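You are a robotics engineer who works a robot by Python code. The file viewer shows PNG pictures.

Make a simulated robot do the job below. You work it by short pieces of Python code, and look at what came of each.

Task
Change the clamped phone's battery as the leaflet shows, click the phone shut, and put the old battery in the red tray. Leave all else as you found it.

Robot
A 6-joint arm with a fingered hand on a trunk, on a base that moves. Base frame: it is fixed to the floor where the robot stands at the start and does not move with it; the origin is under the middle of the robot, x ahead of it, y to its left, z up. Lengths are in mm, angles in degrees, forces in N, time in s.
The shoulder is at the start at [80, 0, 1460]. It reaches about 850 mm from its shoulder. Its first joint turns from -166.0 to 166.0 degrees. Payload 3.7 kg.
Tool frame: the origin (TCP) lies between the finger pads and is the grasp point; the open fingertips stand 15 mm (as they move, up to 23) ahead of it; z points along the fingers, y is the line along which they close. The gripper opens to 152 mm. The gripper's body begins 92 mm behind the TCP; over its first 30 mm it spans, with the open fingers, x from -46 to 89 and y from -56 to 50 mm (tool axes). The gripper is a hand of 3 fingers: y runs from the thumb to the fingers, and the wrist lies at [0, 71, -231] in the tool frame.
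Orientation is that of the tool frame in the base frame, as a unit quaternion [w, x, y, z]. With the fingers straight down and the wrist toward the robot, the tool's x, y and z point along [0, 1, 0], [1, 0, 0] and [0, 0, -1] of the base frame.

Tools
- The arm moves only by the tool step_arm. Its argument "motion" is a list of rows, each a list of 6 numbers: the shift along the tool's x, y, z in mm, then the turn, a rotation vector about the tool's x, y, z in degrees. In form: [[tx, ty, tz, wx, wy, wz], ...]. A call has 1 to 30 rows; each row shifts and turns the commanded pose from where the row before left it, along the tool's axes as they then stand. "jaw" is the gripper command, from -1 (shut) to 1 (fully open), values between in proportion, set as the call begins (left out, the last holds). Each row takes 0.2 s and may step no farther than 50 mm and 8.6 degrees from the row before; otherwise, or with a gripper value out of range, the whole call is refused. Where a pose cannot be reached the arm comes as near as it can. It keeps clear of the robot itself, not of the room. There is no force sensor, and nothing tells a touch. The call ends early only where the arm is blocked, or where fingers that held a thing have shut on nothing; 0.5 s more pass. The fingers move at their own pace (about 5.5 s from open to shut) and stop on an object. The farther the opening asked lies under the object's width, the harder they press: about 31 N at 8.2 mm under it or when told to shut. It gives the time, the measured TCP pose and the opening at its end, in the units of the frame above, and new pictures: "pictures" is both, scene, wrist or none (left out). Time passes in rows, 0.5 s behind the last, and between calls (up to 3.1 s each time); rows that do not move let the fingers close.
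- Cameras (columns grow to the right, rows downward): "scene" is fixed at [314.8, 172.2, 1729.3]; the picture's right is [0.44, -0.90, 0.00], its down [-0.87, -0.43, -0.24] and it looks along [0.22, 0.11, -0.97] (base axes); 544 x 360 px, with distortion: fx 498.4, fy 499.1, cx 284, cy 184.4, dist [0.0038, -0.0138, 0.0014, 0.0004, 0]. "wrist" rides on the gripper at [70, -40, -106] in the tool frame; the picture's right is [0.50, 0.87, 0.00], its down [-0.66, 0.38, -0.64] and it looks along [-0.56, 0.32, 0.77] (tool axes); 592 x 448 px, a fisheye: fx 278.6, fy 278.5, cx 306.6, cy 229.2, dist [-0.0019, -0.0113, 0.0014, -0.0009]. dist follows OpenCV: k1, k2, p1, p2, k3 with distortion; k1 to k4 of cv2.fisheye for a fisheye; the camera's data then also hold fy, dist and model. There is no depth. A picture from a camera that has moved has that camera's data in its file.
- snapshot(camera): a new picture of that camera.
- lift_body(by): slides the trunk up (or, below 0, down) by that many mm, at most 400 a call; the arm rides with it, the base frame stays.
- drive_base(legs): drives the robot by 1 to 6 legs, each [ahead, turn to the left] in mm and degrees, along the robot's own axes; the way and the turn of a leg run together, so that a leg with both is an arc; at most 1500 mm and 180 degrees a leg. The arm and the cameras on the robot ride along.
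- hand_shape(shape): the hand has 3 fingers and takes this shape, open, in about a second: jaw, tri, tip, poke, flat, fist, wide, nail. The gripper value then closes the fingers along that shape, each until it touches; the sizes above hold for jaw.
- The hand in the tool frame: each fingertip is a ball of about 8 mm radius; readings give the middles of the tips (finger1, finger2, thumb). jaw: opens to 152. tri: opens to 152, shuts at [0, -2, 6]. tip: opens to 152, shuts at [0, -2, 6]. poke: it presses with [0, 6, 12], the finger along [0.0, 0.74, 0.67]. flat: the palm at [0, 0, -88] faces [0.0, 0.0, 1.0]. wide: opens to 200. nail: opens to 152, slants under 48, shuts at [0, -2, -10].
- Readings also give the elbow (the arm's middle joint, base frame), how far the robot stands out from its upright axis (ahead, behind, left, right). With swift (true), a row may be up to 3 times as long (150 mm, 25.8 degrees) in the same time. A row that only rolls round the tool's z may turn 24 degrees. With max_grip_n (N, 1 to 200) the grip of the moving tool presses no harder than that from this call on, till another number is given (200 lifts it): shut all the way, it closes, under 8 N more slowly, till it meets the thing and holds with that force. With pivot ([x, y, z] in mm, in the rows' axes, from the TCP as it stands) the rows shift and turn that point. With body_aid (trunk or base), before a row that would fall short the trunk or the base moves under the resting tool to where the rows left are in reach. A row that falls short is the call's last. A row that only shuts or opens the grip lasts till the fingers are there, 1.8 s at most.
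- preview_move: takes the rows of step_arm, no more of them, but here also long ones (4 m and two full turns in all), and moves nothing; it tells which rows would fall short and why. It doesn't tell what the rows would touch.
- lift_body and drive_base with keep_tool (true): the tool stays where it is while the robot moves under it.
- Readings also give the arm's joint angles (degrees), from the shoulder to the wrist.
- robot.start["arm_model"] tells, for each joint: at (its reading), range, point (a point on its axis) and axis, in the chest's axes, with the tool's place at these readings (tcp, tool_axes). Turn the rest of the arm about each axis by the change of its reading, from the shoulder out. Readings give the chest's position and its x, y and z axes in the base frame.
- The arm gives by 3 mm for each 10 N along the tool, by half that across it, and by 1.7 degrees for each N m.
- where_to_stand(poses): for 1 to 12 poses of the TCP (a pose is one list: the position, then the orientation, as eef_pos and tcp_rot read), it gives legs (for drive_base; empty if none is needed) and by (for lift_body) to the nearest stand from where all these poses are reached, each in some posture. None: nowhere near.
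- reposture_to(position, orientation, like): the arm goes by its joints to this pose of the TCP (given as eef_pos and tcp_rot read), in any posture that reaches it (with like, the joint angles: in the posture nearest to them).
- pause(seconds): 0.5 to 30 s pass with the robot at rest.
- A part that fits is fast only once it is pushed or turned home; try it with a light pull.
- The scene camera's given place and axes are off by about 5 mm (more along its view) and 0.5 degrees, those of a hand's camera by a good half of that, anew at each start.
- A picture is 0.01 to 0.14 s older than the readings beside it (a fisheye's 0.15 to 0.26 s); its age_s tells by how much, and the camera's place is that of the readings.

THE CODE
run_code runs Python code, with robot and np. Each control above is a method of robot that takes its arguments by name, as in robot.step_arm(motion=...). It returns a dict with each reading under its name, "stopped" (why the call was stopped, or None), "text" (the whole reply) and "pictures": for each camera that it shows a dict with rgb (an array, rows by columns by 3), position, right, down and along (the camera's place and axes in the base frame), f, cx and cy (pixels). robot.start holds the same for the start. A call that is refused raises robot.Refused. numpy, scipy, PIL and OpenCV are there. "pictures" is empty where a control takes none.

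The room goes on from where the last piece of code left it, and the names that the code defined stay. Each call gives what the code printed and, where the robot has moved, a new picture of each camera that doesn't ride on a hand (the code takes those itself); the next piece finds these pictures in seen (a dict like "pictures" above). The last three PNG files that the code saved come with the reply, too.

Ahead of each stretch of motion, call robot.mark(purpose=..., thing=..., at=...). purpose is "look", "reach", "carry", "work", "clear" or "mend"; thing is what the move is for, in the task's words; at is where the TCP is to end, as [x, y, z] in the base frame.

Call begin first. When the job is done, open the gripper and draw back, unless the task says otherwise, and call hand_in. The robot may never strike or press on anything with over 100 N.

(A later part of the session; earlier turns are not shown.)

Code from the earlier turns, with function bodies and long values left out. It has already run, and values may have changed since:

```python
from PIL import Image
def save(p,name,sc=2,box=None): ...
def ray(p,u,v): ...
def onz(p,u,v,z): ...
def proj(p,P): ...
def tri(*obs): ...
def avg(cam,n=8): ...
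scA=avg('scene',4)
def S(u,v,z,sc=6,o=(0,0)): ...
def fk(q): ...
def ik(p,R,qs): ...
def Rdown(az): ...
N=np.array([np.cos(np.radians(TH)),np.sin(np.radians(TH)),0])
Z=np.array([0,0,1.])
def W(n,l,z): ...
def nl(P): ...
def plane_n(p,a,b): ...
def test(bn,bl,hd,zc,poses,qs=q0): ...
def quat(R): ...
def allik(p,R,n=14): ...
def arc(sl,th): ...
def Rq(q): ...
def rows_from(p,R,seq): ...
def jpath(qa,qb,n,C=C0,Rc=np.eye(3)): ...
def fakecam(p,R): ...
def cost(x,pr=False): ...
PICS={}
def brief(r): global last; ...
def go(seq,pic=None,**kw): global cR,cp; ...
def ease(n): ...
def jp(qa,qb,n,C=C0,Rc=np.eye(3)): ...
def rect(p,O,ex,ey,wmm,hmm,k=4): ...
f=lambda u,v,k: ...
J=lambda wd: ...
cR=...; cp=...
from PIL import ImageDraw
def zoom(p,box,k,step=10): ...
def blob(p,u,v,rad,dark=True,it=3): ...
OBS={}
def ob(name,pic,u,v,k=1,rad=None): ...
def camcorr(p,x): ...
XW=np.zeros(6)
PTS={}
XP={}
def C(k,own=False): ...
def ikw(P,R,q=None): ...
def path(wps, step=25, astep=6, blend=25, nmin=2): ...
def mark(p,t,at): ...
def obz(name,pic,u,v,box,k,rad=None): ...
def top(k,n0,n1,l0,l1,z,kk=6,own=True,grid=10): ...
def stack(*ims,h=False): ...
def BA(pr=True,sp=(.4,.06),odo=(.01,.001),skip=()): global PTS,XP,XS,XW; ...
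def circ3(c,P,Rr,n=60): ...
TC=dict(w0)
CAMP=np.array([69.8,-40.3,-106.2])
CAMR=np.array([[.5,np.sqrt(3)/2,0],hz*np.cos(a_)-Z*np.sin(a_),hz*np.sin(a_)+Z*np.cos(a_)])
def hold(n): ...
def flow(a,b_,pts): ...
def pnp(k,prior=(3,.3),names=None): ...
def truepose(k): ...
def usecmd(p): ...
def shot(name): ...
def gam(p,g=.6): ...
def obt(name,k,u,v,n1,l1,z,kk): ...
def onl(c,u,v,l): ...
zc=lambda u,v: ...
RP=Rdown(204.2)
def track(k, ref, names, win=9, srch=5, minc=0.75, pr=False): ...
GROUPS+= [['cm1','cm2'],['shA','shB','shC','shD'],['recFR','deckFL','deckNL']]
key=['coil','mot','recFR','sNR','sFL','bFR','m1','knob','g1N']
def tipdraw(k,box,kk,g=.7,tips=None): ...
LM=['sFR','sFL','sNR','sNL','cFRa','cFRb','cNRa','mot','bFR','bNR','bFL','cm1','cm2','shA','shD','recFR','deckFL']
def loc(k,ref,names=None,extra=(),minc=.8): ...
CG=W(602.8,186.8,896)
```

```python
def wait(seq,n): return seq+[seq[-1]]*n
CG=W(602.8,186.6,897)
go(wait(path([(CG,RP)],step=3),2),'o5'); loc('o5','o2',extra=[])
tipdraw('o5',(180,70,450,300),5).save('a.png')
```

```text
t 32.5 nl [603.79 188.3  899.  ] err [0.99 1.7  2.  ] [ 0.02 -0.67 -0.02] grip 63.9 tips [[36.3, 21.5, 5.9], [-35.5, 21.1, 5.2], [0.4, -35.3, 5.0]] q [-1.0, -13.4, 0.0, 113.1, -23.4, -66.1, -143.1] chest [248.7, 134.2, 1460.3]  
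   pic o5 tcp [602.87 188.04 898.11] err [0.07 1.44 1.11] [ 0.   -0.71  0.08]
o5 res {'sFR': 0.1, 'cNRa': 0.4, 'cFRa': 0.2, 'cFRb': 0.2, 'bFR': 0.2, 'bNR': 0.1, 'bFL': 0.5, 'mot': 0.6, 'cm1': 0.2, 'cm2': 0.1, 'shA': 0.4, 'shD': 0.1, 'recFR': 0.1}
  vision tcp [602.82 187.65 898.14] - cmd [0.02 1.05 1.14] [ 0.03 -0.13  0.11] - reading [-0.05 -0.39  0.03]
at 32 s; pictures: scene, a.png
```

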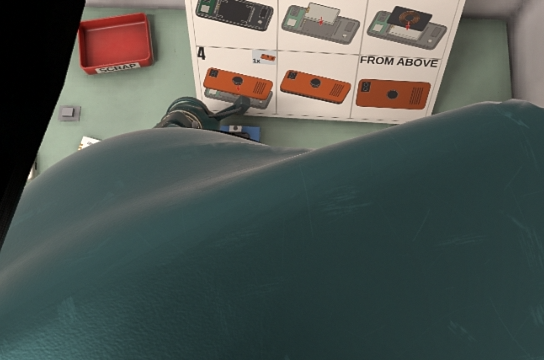

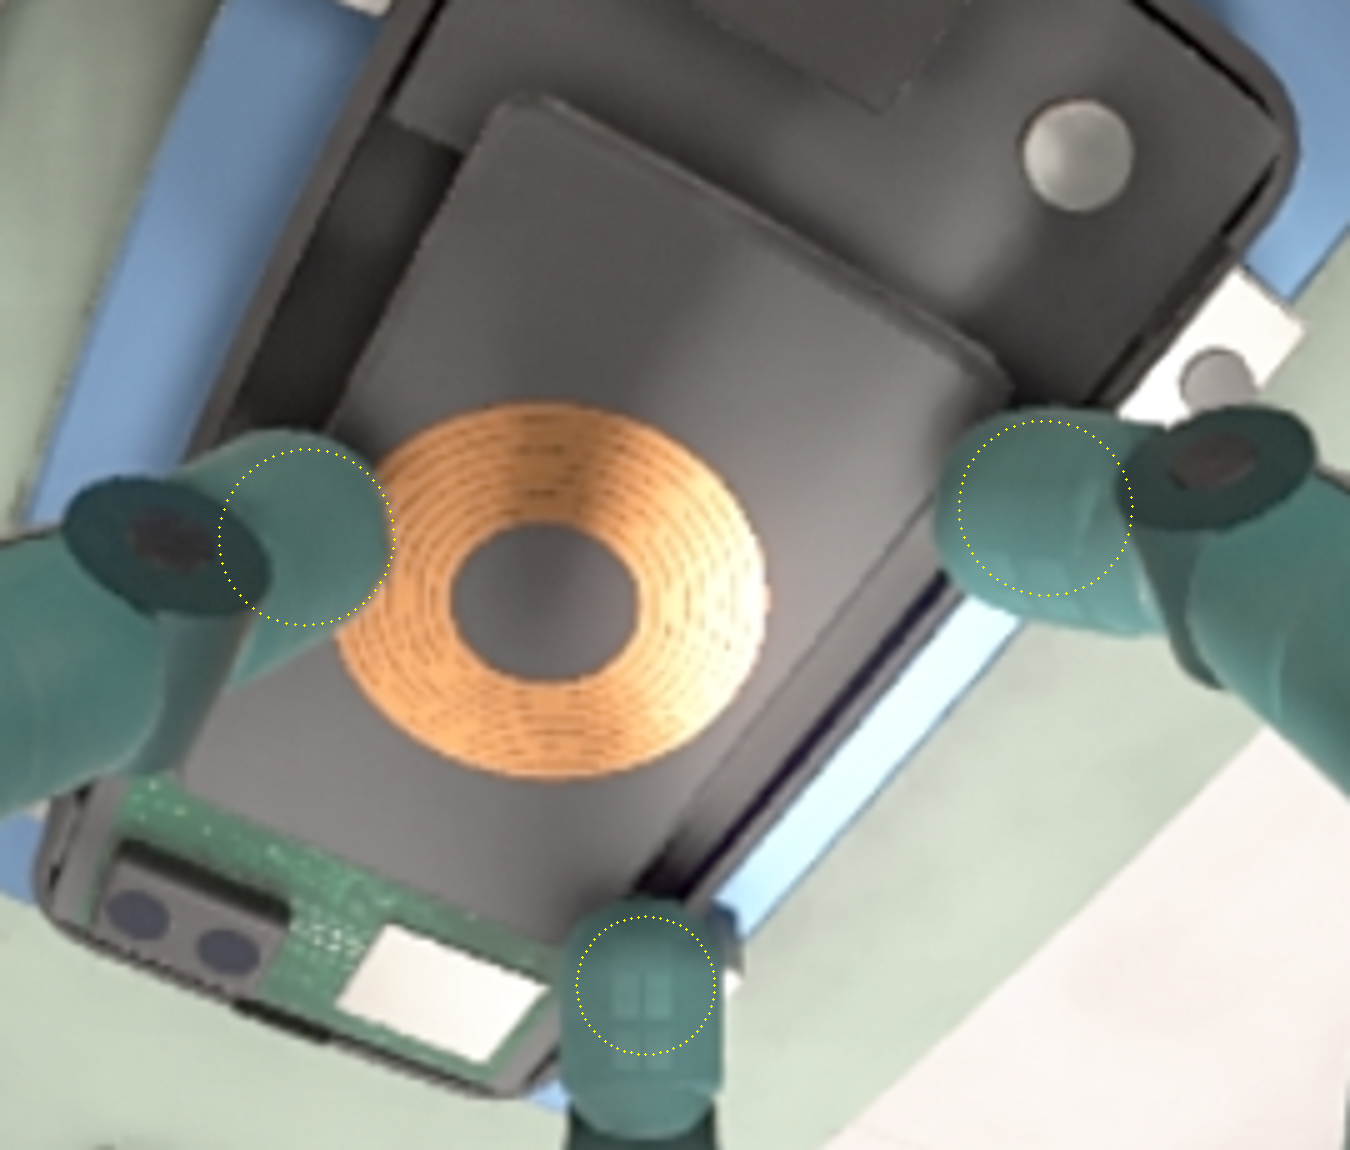

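```python
mark('mend','coil plate in the phone',W(602.8,186.6,895))
CG=W(602.6,186.4,898)
go(wait([(CG,RP)],2),'o6',jaw=J(74)); loc('o6','o2',extra=[])
def topt(k,z=886.4,box=(565,665,125,250),kk=12,g=.7):
    n0,n1,l0,l1=box; im=top(gam(C(k,True),g),n0,n1,l0,l1,z,kk); d=ImageDraw.Draw(im); t,R=truepose(k)
    for tp in PICS[k]['tips']:
        a=nl(t+R@tp); x,y=(l1-a[1])*kk,(n1-a[0])*kk; d.ellipse([x-8*kk,y-8*kk,x+8*kk,y+8*kk],outline='yellow'); print('tip',a)
    return im
topt('o6').save('a.png'); tipdraw('o6',(180,70,450,300),4).save('b.png')
```

```text
t 33.6 nl [602.91 187.81 899.2 ] err [0.31 1.41 1.2 ] [-0.1  -0.06 -0.12] grip 76.1 tips [[40.0, 23.6, 6.4], [-38.8, 22.5, 6.0], [0.1, -46.7, 5.9]] q [-0.8, -13.1, 0.0, 112.8, -23.0, -66.5, -143.4] chest [248.7, 133.9, 1459.6]  
   pic o6 tcp [604.   188.62 897.53] err [ 1.4   2.22 -0.47] [-0.03 -0.04 -0.06]
o6 res {'sFR': 0.1, 'sNR': 0.5, 'sFL': 0.2, 'sNL': 2.4, 'cNRa': 0.3, 'cFRa': 0.1, 'cFRb': 0.2, 'bFR': 0.1, 'bNR': 0.2, 'bFL': 0.1, 'mot': 0.2, 'cm1': 0.1, 'cm2': 0.2, 'shA': 0.1, 'shD': 0.2, 'recFR': 0.0, 'deckFL': 0.4}
  vision tcp [603.91 187.72 897.01] - cmd [ 1.31  1.32 -0.99] [ 0.01  0.07 -0.04] - reading [-0.09 -0.9  -0.53]
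tip [580.42 147.65 890.63]
tip [581.29 226.46 891.04]
tip [650.6  187.75 891.05]
at 34 s; pictures: scene, a.png, b.png
```

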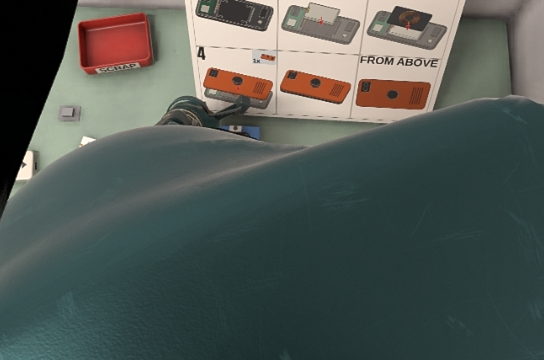

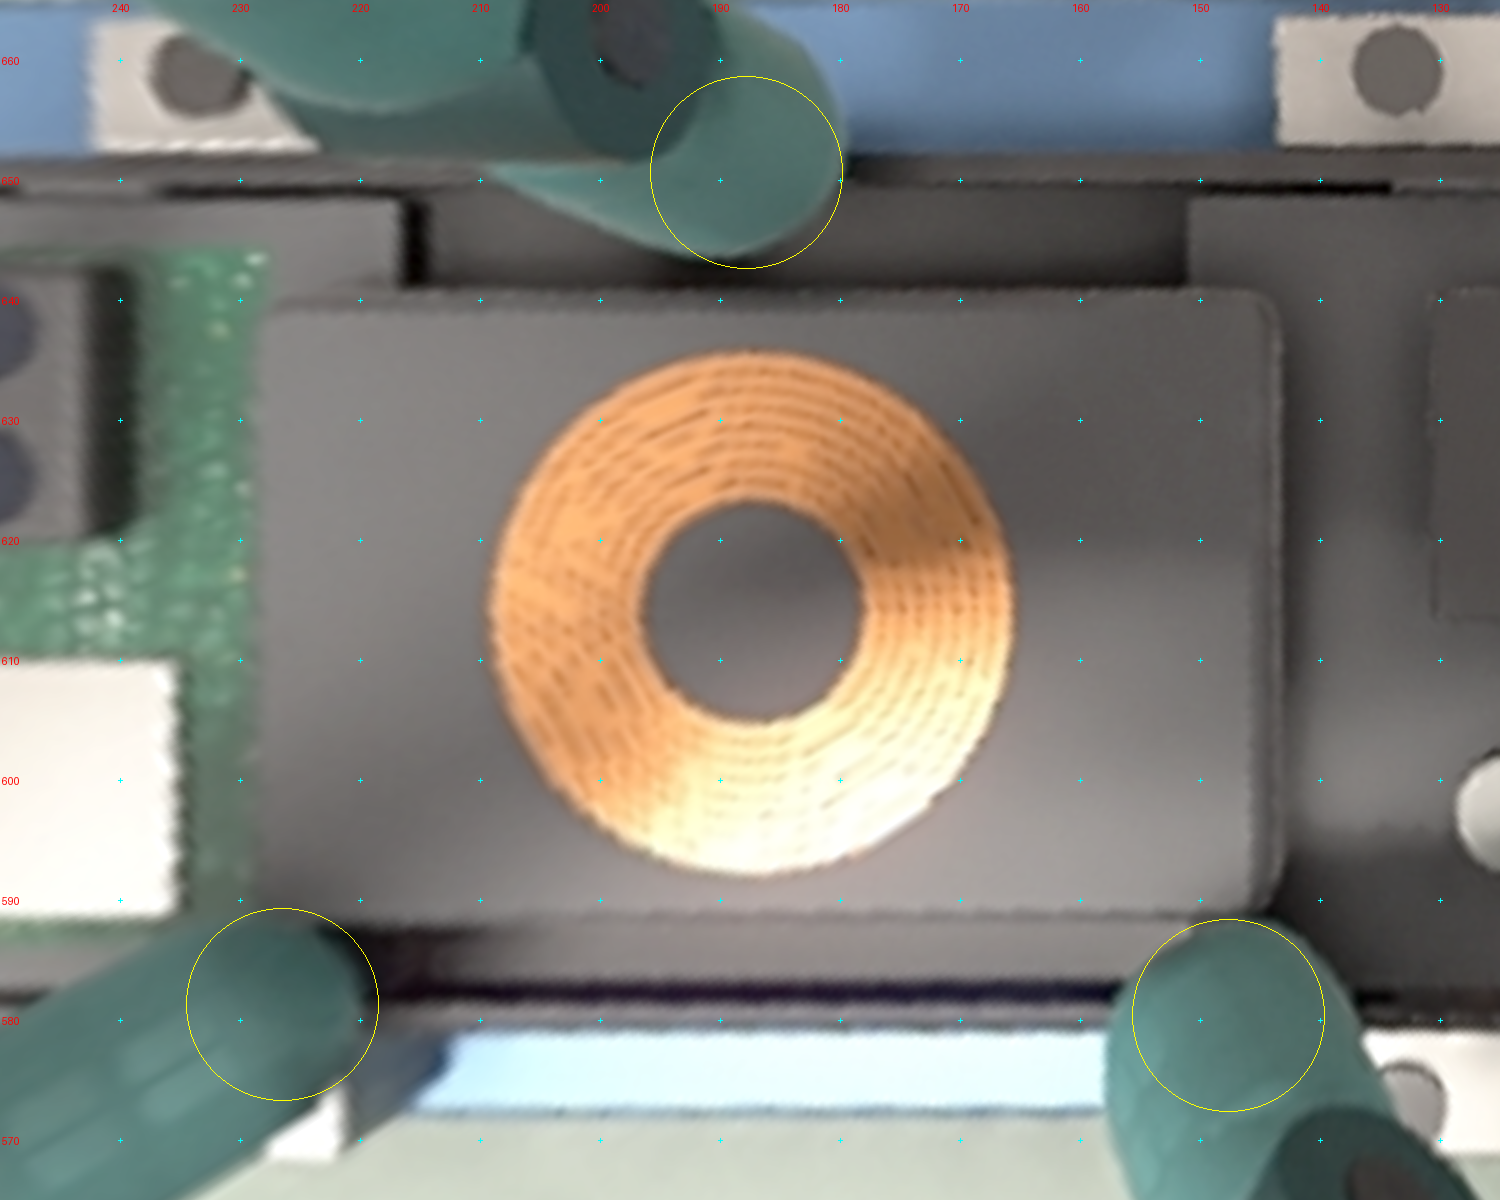

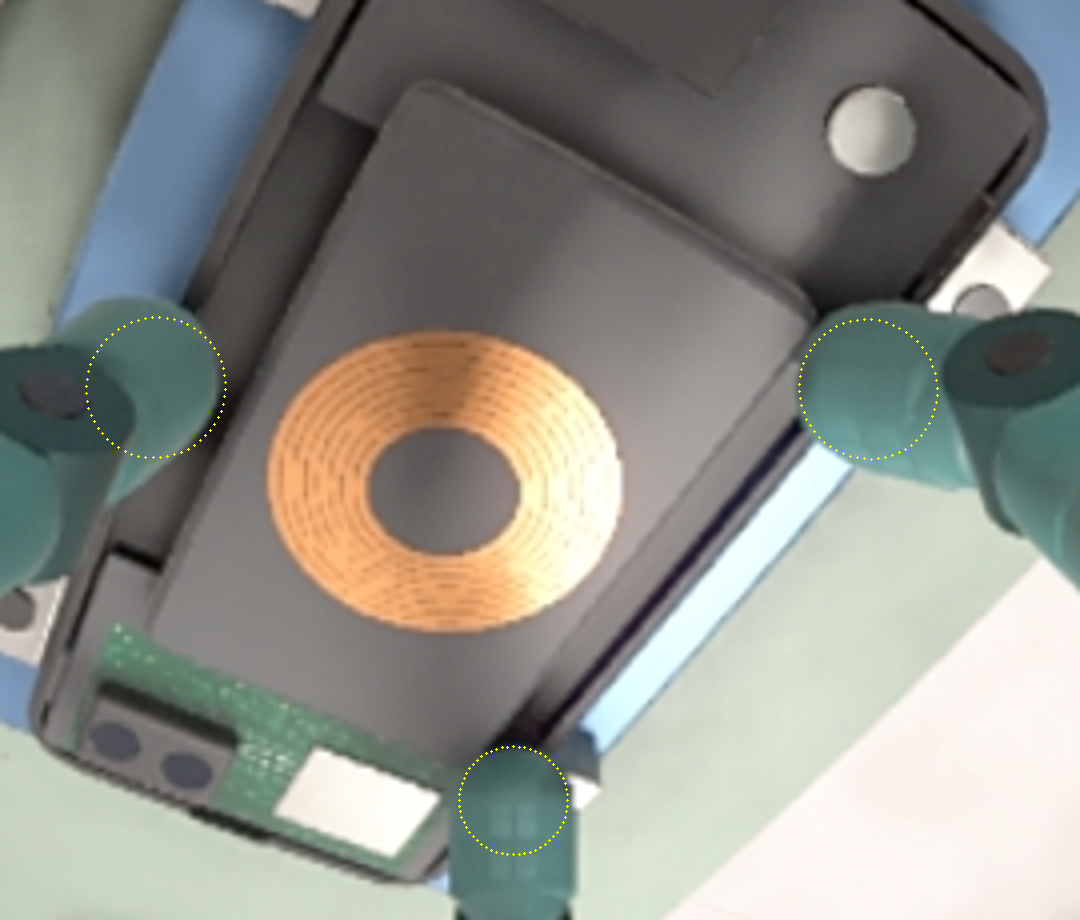

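```python
TC['position']=CAMP.copy(); TC['right'],TC['down'],TC['along']=CAMR
tc=camcorr(TC,XW)
def onx(u,v,x):
    o,d=ray(tc,u,v); return o+d*(x-o[0])/d[0]
for nm,dip,pip,tip in [('152',f(259,284,2),f(218,408,2),84),('90',f(547,491,3),f(330,611,3),53),('42',(120+444/4,733/4),(120+121/4,826/4),29),('20',(120+537/4,765/4),(120+227/4,849/4),17),('76',(193.4,167.6),None,46)]:
    for x in (9,11): print(nm,x,'DIP',onx(*dip,x),'PIP',onx(*pip,x+1) if pip else '',tip)
stack(topt('o4',box=(630,662,165,215),kk=16),topt('o5',box=(622,654,165,215),kk=16),h=True).save('a.png')
save(scA,'b.png',12,(435,155,544,285))
```

```text
152 9 DIP [  9.   -81.86 -17.93] PIP [ 10.   -69.4  -51.29] 84
152 11 DIP [ 11.   -80.41 -20.89] PIP [ 12.   -68.36 -53.13] 84
90 9 DIP [  9.   -58.59 -17.05] PIP [ 10.   -69.25 -50.99] 53
90 11 DIP [ 11.   -57.93 -20.03] PIP [ 12.   -68.21 -52.85] 53
42 9 DIP [  9.   -38.44 -15.96] PIP [ 10.   -58.19 -45.39] 29
42 11 DIP [ 11.   -38.48 -18.98] PIP [ 12.   -57.54 -47.44] 29
20 9 DIP [  9.   -28.99 -14.43] PIP [ 10.   -50.27 -43.09] 17
20 11 DIP [ 11.   -29.35 -17.5 ] PIP [ 12.   -49.9  -45.22] 17
76 9 DIP [  9.   -53.93 -16.59] PIP  46
76 11 DIP [ 11.   -53.44 -19.59] PIP  46
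tip [579.6  146.33 891.33]
tip [578.64 229.53 890.85]
tip [646.37 188.38 890.14]
tip [581.53 151.24 892.17]
tip [581.54 223.04 892.91]
tip [638.13 187.45 893.22]
at 34 s; pictures: a.png, b.png
```

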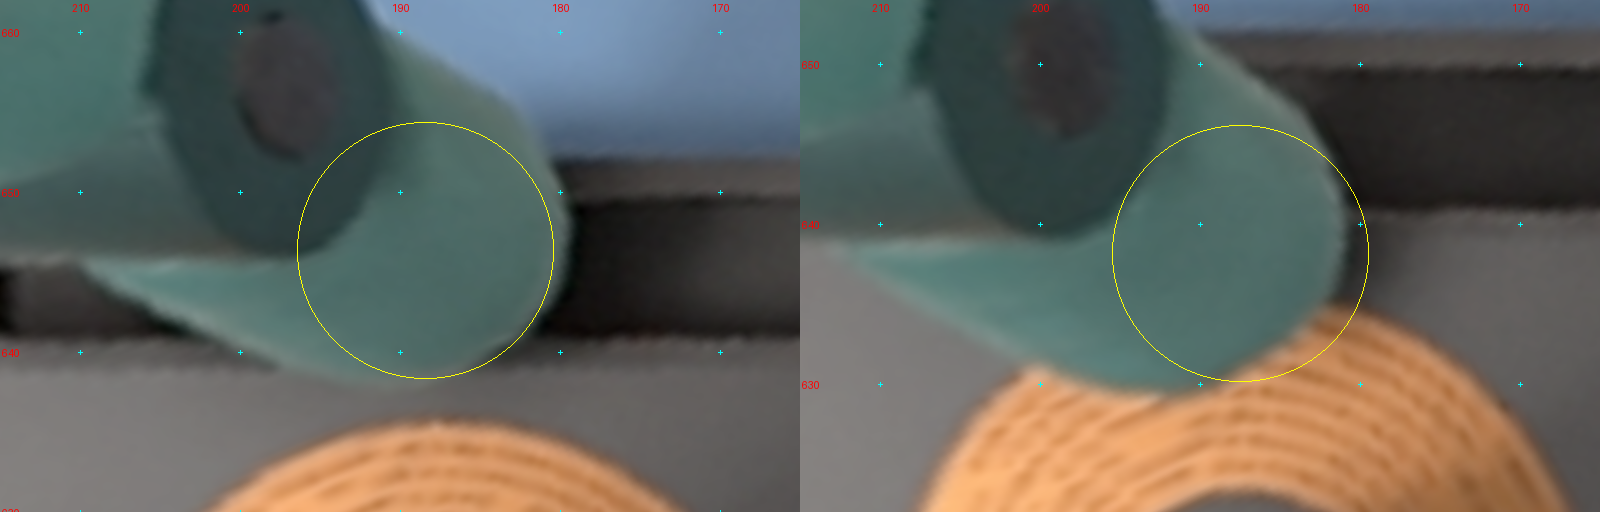

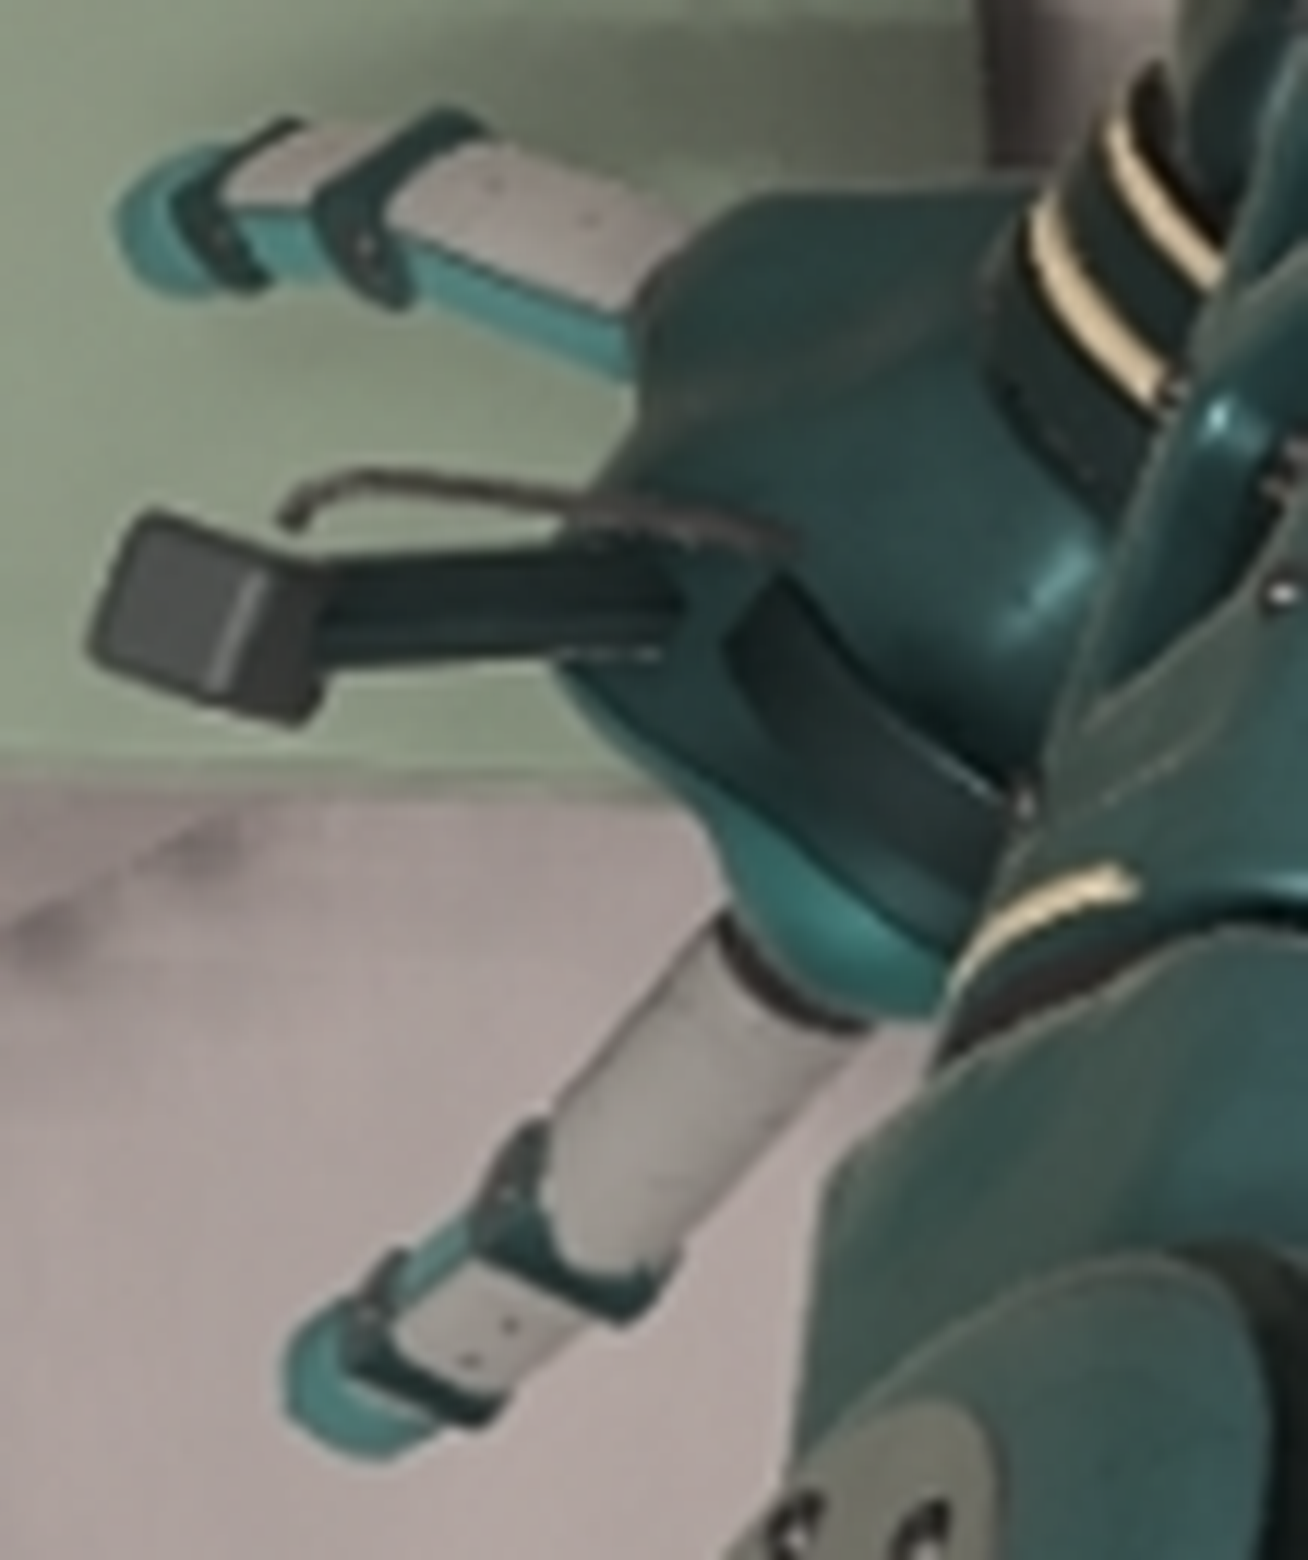

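```python
mark('reach','coil plate in the phone',W(601.8,186.2,893.5))
CG=W(601.6,186.2,895.5)
go(wait([(CG,RP)],4),'o7',jaw=J(68),max_grip_n=6); loc('o7','o2')
a=topt('o7',box=(570,660,135,240),kk=9)
CG=W(601.6,186.2,892.5)
go([(CG,RP)],'o8'); loc('o8','o2')
stack(a,topt('o8',box=(570,660,135,240),kk=9),h=True).save('a.png')
```

```text
t 35.1 nl [601.63 187.39 897.5 ] err [0.03 1.19 2.  ] [ 0.09 -0.35  0.14] grip 66.9 tips [[34.7, 19.6, 5.3], [-32.6, 19.3, 5.0], [-0.2, -43.0, 5.5]] q [-0.9, -13.3, 0.0, 112.8, -23.0, -66.1, -143.2] chest [248.5, 133.4, 1459.7]  
   pic o7 tcp [603.05 188.44 896.61] err [1.45 2.24 1.11] [ 0.17 -0.28  0.02]
o7 res {'sFR': 0.1, 'cNRa': 0.2, 'cFRa': 0.1, 'cFRb': 0.1, 'bFR': 0.1, 'bNR': 0.0, 'mot': 0.3, 'cm1': 0.0, 'cm2': 0.1, 'shA': 0.2, 'shD': 0.1, 'recFR': 0.1}
  vision tcp [602.63 187.7  896.66] - cmd [1.03 1.5  1.16] [ 0.08 -0.08 -0.  ] - reading [-0.41 -0.73  0.05]
tip [583.16 152.94 891.28]
tip [583.23 220.24 891.67]
tip [645.64 188.06 891.22]
t 35.5 nl [601.72 187.58 897.6 ] err [0.12 1.38 5.1 ] [ 0.09 -0.35  0.04] grip 66.5 tips [[34.7, 19.6, 5.3], [-34.8, 19.1, 5.8], [-0.2, -43.0, 5.5]] q [-0.9, -13.2, 0.0, 112.7, -23.0, -66.1, -143.3] chest [248.8, 132.8, 1460.4]  
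   pic o8 tcp [603.13 188.63 896.77] err [1.53 2.43 4.27] [ 0.15 -0.3   0.07]
o8 res {'sFR': 0.1, 'cNRa': 0.2, 'cFRa': 0.1, 'cFRb': 0.3, 'bFL': 0.6, 'mot': 0.3, 'recFR': 0.2}
  vision tcp [602.5  188.28 895.31] - cmd [0.9  2.08 2.81] [-1.25 -0.27  0.16] - reading [-0.62 -0.34 -1.46]
tip [583.14 153.35 890.67]
tip [583.21 222.83 888.66]
tip [645.53 188.64 890.  ]
at 36 s; pictures: scene, a.png
```

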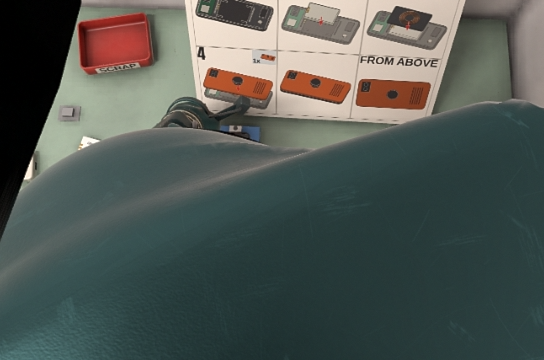

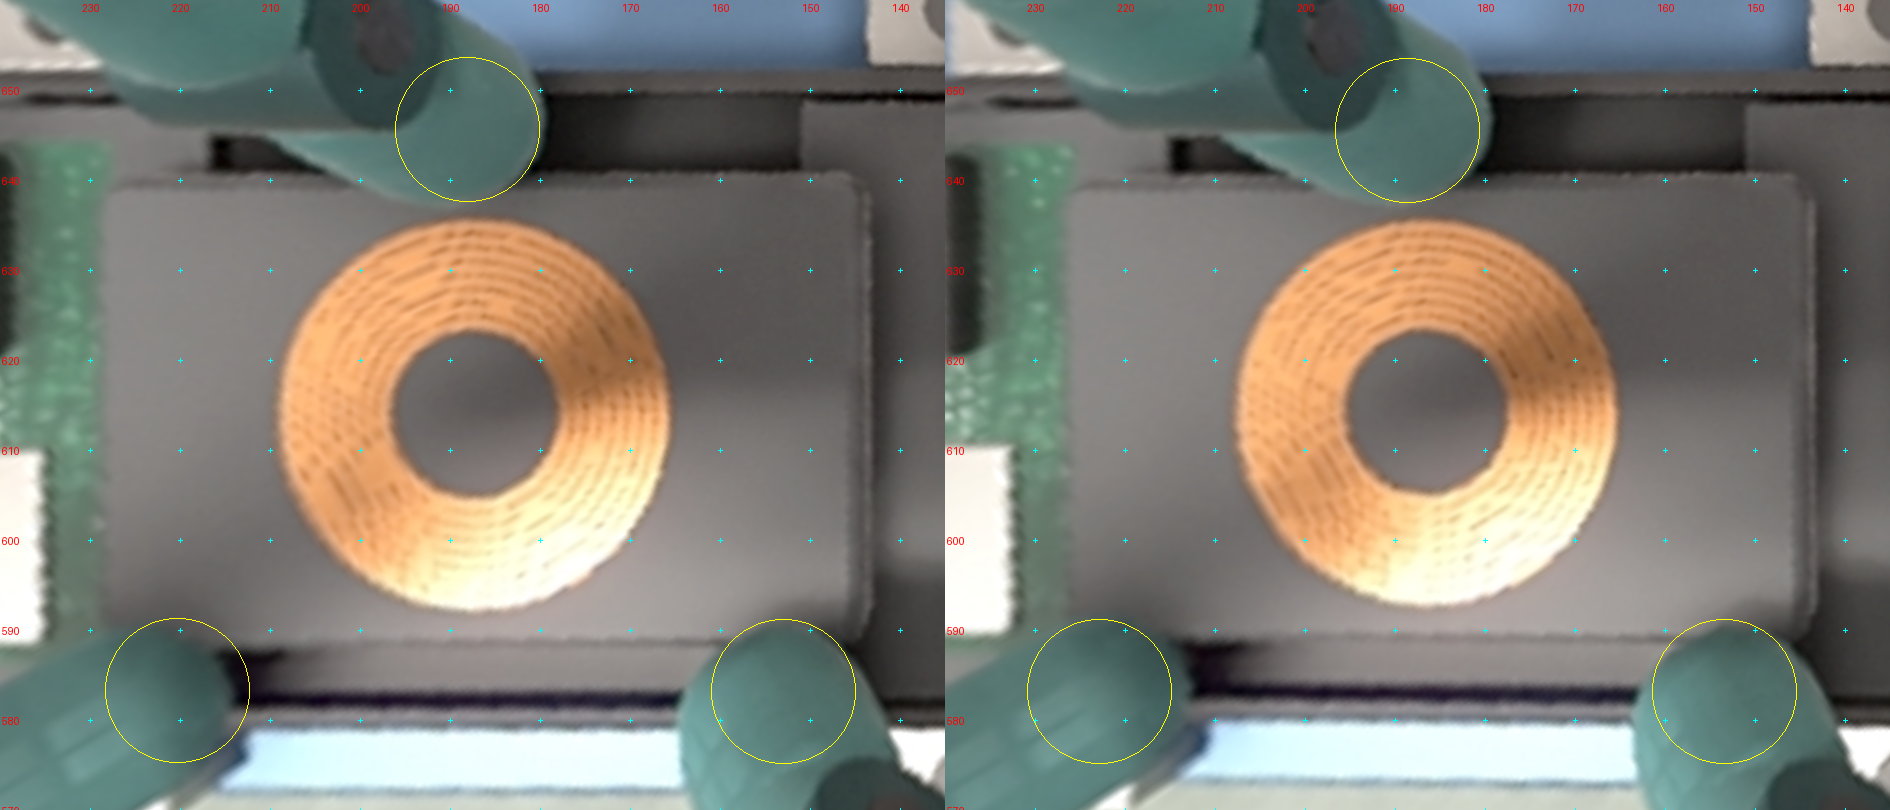

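```python
print(flow('o7','o8',[OBS[n]['o7'] for n in ('sFR','mot','cm1','cm2','bFR')]+[(205,172),(420,164)]))
mark('work','coil plate in the phone',W(601.6,186.2,905))
go(path([(W(601.6,186.2,905),RP)],step=1.8),'o9',max_grip_n=9); loc('o9','o2')
topt('o9',box=(570,660,135,240),kk=9).save('a.png')
```

```text
[[ 0.63 -0.65]
 [ 3.7  -3.25]
 [ 0.21 -0.76]
 [ 0.25 -0.65]
 [ 0.07 -0.73]
 [-0.63 -0.49]
 [ 1.73 -0.69]]
t 37.1 nl [602.74 187.67 906.  ] err [1.14 1.47 1.  ] [-0.03 -0.16 -0.12] grip 67.4 tips [[35.7, 20.8, 5.8], [-36.2, 21.2, 5.7], [0.2, -41.6, 6.5]] q [-0.8, -13.5, 0.0, 114.7, -22.8, -67.8, -144.0] chest [249.6, 135.6, 1459.9]  
   pic o9 tcp [601.84 187.57 904.93] err [ 0.24  1.37 -0.07] [-0.   -0.1  -0.02]
o9 res {'sFR': 0.0, 'cNRa': 0.2, 'cFRa': 0.1, 'cFRb': 0.1, 'bFR': 0.1, 'bNR': 0.2, 'mot': 0.6, 'cm1': 0.2, 'cm2': 0.1, 'shA': 0.1, 'shD': 0.1, 'recFR': 0.3}
  vision tcp [602.29 186.56 902.84] - cmd [ 0.69  0.36 -2.16] [ 0.01 -0.02  0.  ] - reading [ 0.45 -1.01 -2.09]
tip [581.62 150.79 897.03]
tip [580.97 222.68 897.14]
tip [643.89 186.5  896.36]
at 37 s; pictures: scene, a.png
```

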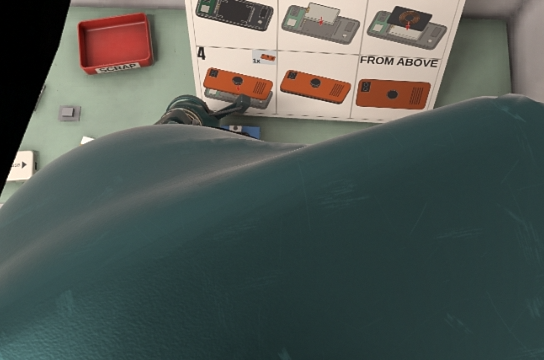

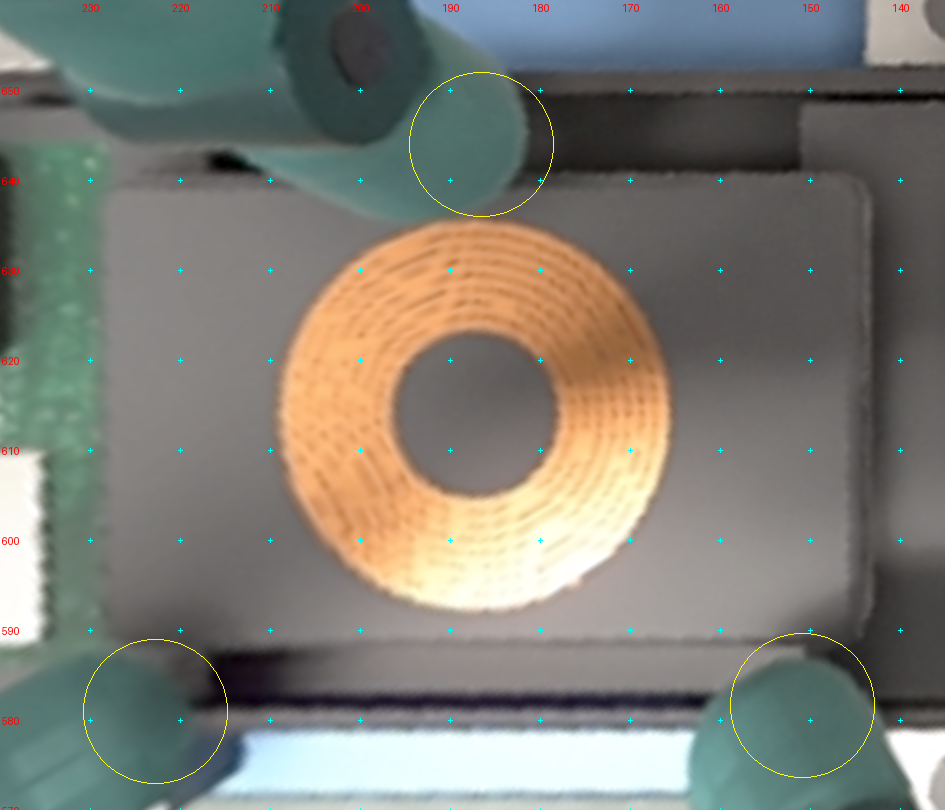

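```python
for n_,a,b_ in [('pcbF',(381,992),(320,897))]:
    obz(n_,'o1',*a,(160,0),5); obz(n_,'o2',*b_,(130,0),4)
SK=('o3','o4','o5','o6','o7','o8','o9')
BA(['shA','shB','shC','shD','cm1','cm2','pcbF','deckFL','deckNL','recFR','coil','mot'],sp=(.9,.15),odo=(2,.2),skip=SK)
ims=[top(gam(C(k,True),.6),570,660,205,275,881.3,12) for k in ('o1','o2')]
stack(*ims,h=True).save('a.png')
ims=[top(gam(C(k,True),.6),570,660,100,170,880.4,12) for k in ('o1','o2')]
stack(*ims,h=True).save('b.png')
# end-on view from the low pictures
for k in ('c2','c3'):
    XP[k]=np.zeros(6); PICS[k]['position']=PICS['c1']['position']-1.8*Z
    track(k,'c1',['sFR','sNR','mot','lBR','m2','coNR'],win=12,srch=8,minc=.7); pnp(k,(1,.2))
v=[rect(gam(C(k,True),.7),W(670,144,900),-N,-Z,110,40,16).astype(float) for k in ('c1','c2','c3')]
im=Image.fromarray(np.mean(v,0).astype(np.uint8)); d=ImageDraw.Draw(im)
for z in range(870,900,2): d.line([0,(900-z)*16,20,(900-z)*16],fill='red'); d.text((22,(900-z)*16-5),str(z),fill='red'); d.line([800,(900-z)*16,806,(900-z)*16],fill='red')
im.save('c.png')
```

```text
cost 70.3 XW [-0.66  0.63  3.13  0.22 -0.02  0.13] sd [0.4  1.57 1.77 0.12 0.12 0.12] XS [ 1.8   2.15  1.93 -0.4  -0.49 -0.39] odo [-0.1   0.88 -0.3 ]
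coil [614.15 186.91 886.64] {'o1': 0.1, 'c1': 0.1, 'o2': 0.0}
mot [596.07 123.78 883.58] {'o1': 0.4, 'c1': 0.1, 'o2': 0.3}
deckNL [580.01 221.21 880.53] {'o1': 0.1, 'c1': 0.1}
cm1 [637.27 249.86 887.41] {'o1': 0.1, 'o2': 0.0}
cm2 [625.27 249.99 887.41] {'o1': 0.1, 'o2': 0.1}
shA [609.36 238.   883.7 ] {'o1': 0.4, 'o2': 0.4}
shB [587.31 238.43 883.7 ] {'o1': 0.2, 'o2': 0.1}
shC [586.76 256.5  883.7 ] {'o1': 0.2, 'o2': 0.2}
shD [609.03 255.79 883.69] {'o1': 0.2, 'o2': 0.2}
recFR [648.6  152.15 880.51] {'o1': 0.3, 'o2': 0.3}
deckFL [648.38 222.13 880.51] {'o1': 0.1, 'o2': 0.1}
pcbF [644.24 232.47 881.57] {'o1': 0.1, 'o2': 0.1}
c2 res {'sFR': 0.1, 'sNR': 0.1, 'lBR': 0.1, 'm2': 0.3, 'mot': 0.3}
  vision tcp [ 590.39 -135.33  882.51] - cmd [ 0.39 -0.33  1.51] [-0.3  -0.08  0.17] - reading [-1.36 -0.94  0.08]
c3 res {'sFR': 0.1, 'sNR': 0.1, 'lBR': 0.1, 'm2': 0.1, 'mot': 0.2, 'coNR': 0.1}
  vision tcp [ 590.4  -135.17  882.42] - cmd [ 0.4  -0.17  1.42] [-0.21 -0.05  0.08] - reading [ 0.36 -1.68  1.23]
at 37 s; pictures: a.png, b.png, c.png
```

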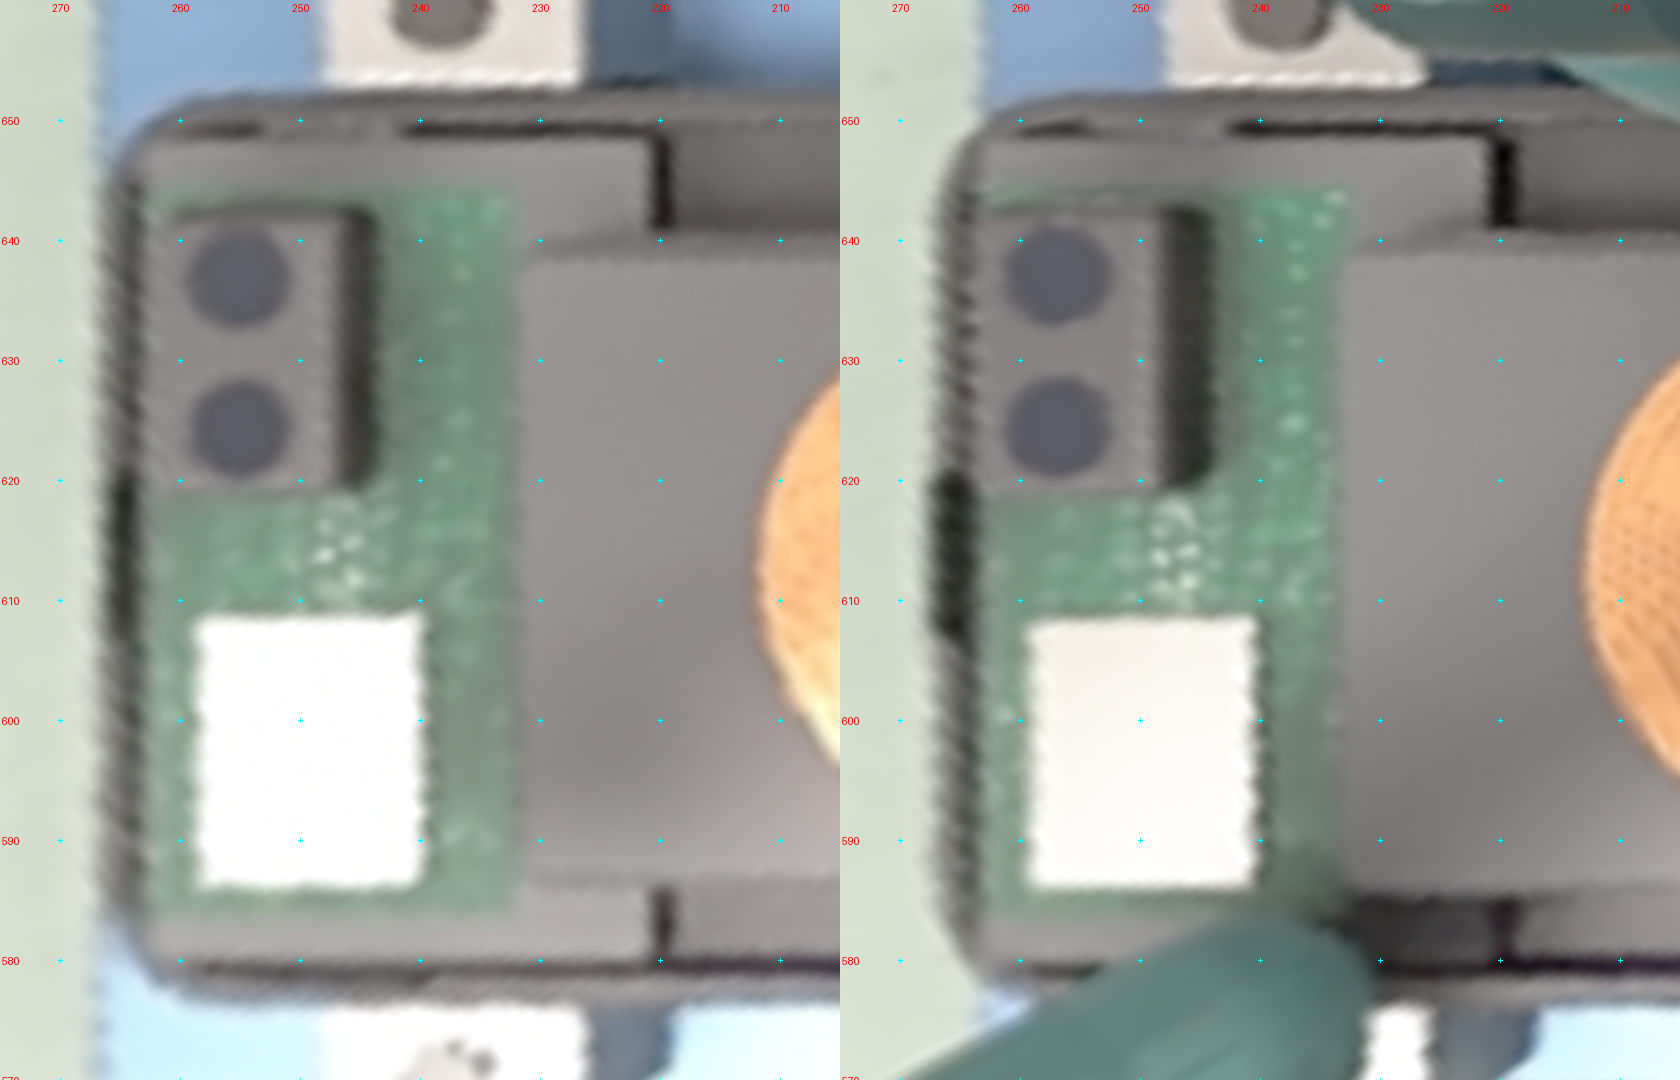

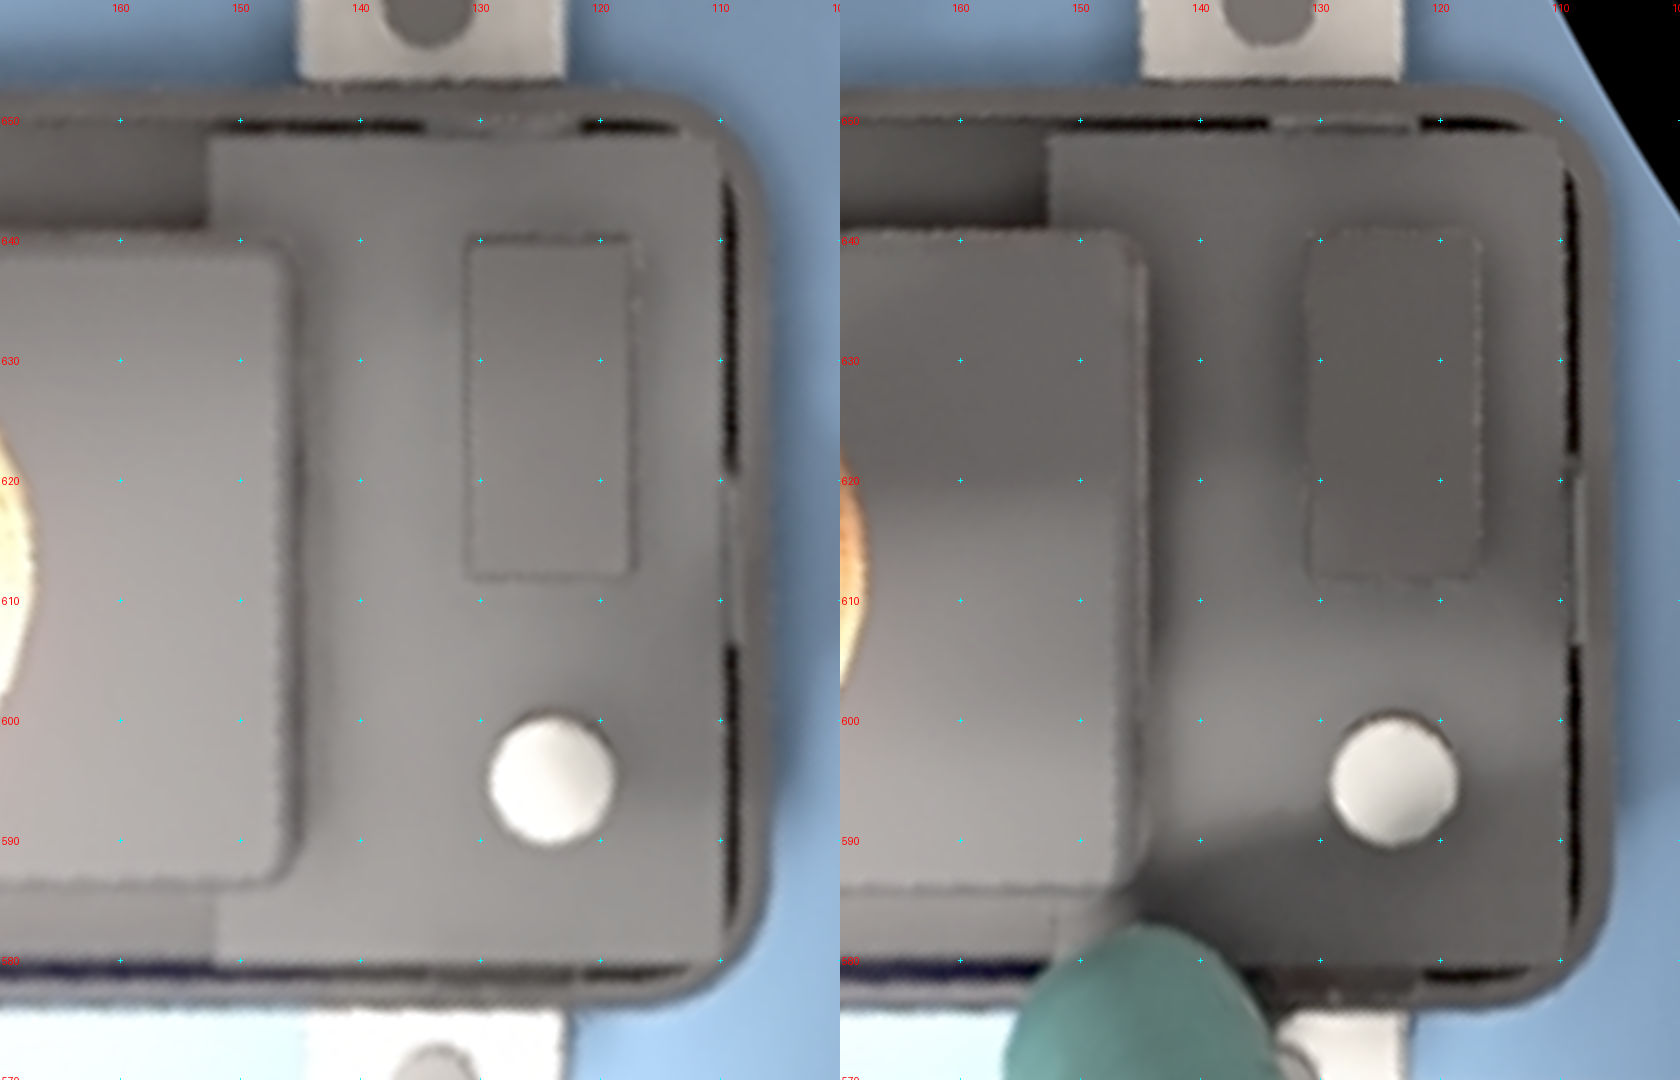

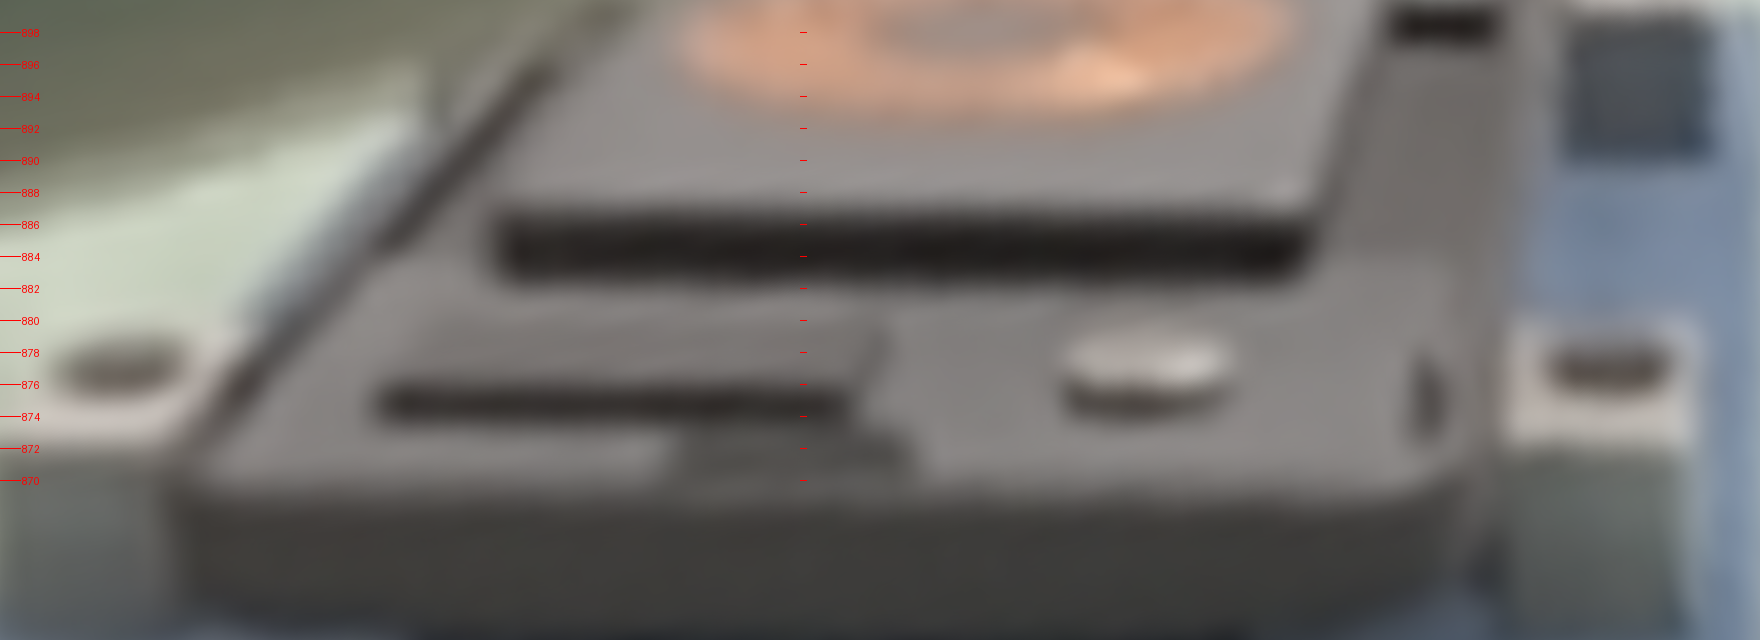

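```python
RE=Rdown(144.2)
EG=W(585.6,186.9,902)
mark('mend','coil plate in the phone',W(585.6,186.9,895))
seq=path([(W(594,186.5,912),Rdown(174)),(EG,RE)],step=20,astep=5.5,blend=100)
pv=robot.preview_move(motion=rows_from(cp,cR,seq))['text']; print(pv)
def locx(k,refs,names,minc=.8,prior=(1.5,.2)):
    import io,contextlib
    XP[k]=np.zeros(6)
    for srch in (6,2):
        for ref,ns in zip(refs,names): track(k,ref,[n for n in ns if n in PTS],win=6,srch=srch,minc=minc)
        with contextlib.redirect_stdout(io.StringIO()): pnp(k,prior)
    for it in range(3):
        e={n:np.linalg.norm(proj(C(k,True),PTS[n])-OBS[n][k]) for n in OBS if k in OBS[n] and n in PTS}
        w_=max(e,key=e.get)
        if e[w_]<.9: break
        OBS[w_].pop(k)
        with contextlib.redirect_stdout(io.StringIO()): pnp(k,prior)
    return pnp(k,prior)
LA=['sFR','sFL','sNR','sNL','cFRa','cFRb','cNRa','cNRb','cNLb','bFR','bNR','bNL','bFL']; LB_=['mot','cm1','cm2','shA','shB','shC','shD']
if 'every row' in pv:
    go(seq,'e1',jaw=J(100),max_grip_n=12); locx('e1',['p2','o1'],[LA,LB_])
    topt('e1',box=(560,670,105,270),kk=10).save('a.png'); tipdraw('e1',(130,0,510,350),4).save('b.png')
```

```text
every row is in reach
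fingertips at the last pose, as now bent (base frame): [[421.0, 393.0, 897.0], [463.0, 452.0, 896.0], [493.0, 385.0, 897.0]]
t 39.8 nl [585.52 186.36 903.4 ] err [-0.08 -0.54  1.4 ] [-0.01  0.11 -0.04] grip 98.9 tips [[49.8, 29.1, 5.8], [-50.7, 28.6, 5.9], [0.4, -57.7, 5.6]] q [-9.2, -4.3, 0.0, 105.6, -40.8, -106.4, -88.2] chest [249.6, 135.5, 1459.9]  
   pic e1 tcp [586.3  188.3  902.12] err [0.7  1.4  0.12] [ 0.01  0.27 -0.03]
e1 res {'sFL': 0.2, 'cNRa': 0.3, 'cNLb': 0.7, 'bFR': 0.1, 'bNR': 0.1, 'bNL': 0.8, 'bFL': 0.6, 'mot': 0.7, 'shB': 0.7, 'shC': 0.4, 'shD': 0.7}
  vision tcp [586.73 187.95 900.39] - cmd [ 1.13  1.05 -1.61] [ 0.18 -0.15  0.09] - reading [ 0.43 -0.35 -1.73]
tip [529.07 187.97 894.44]
tip [616.09 238.24 894.72]
tip [615.51 137.94 894.7 ]
at 40 s; pictures: scene, a.png, b.png
```

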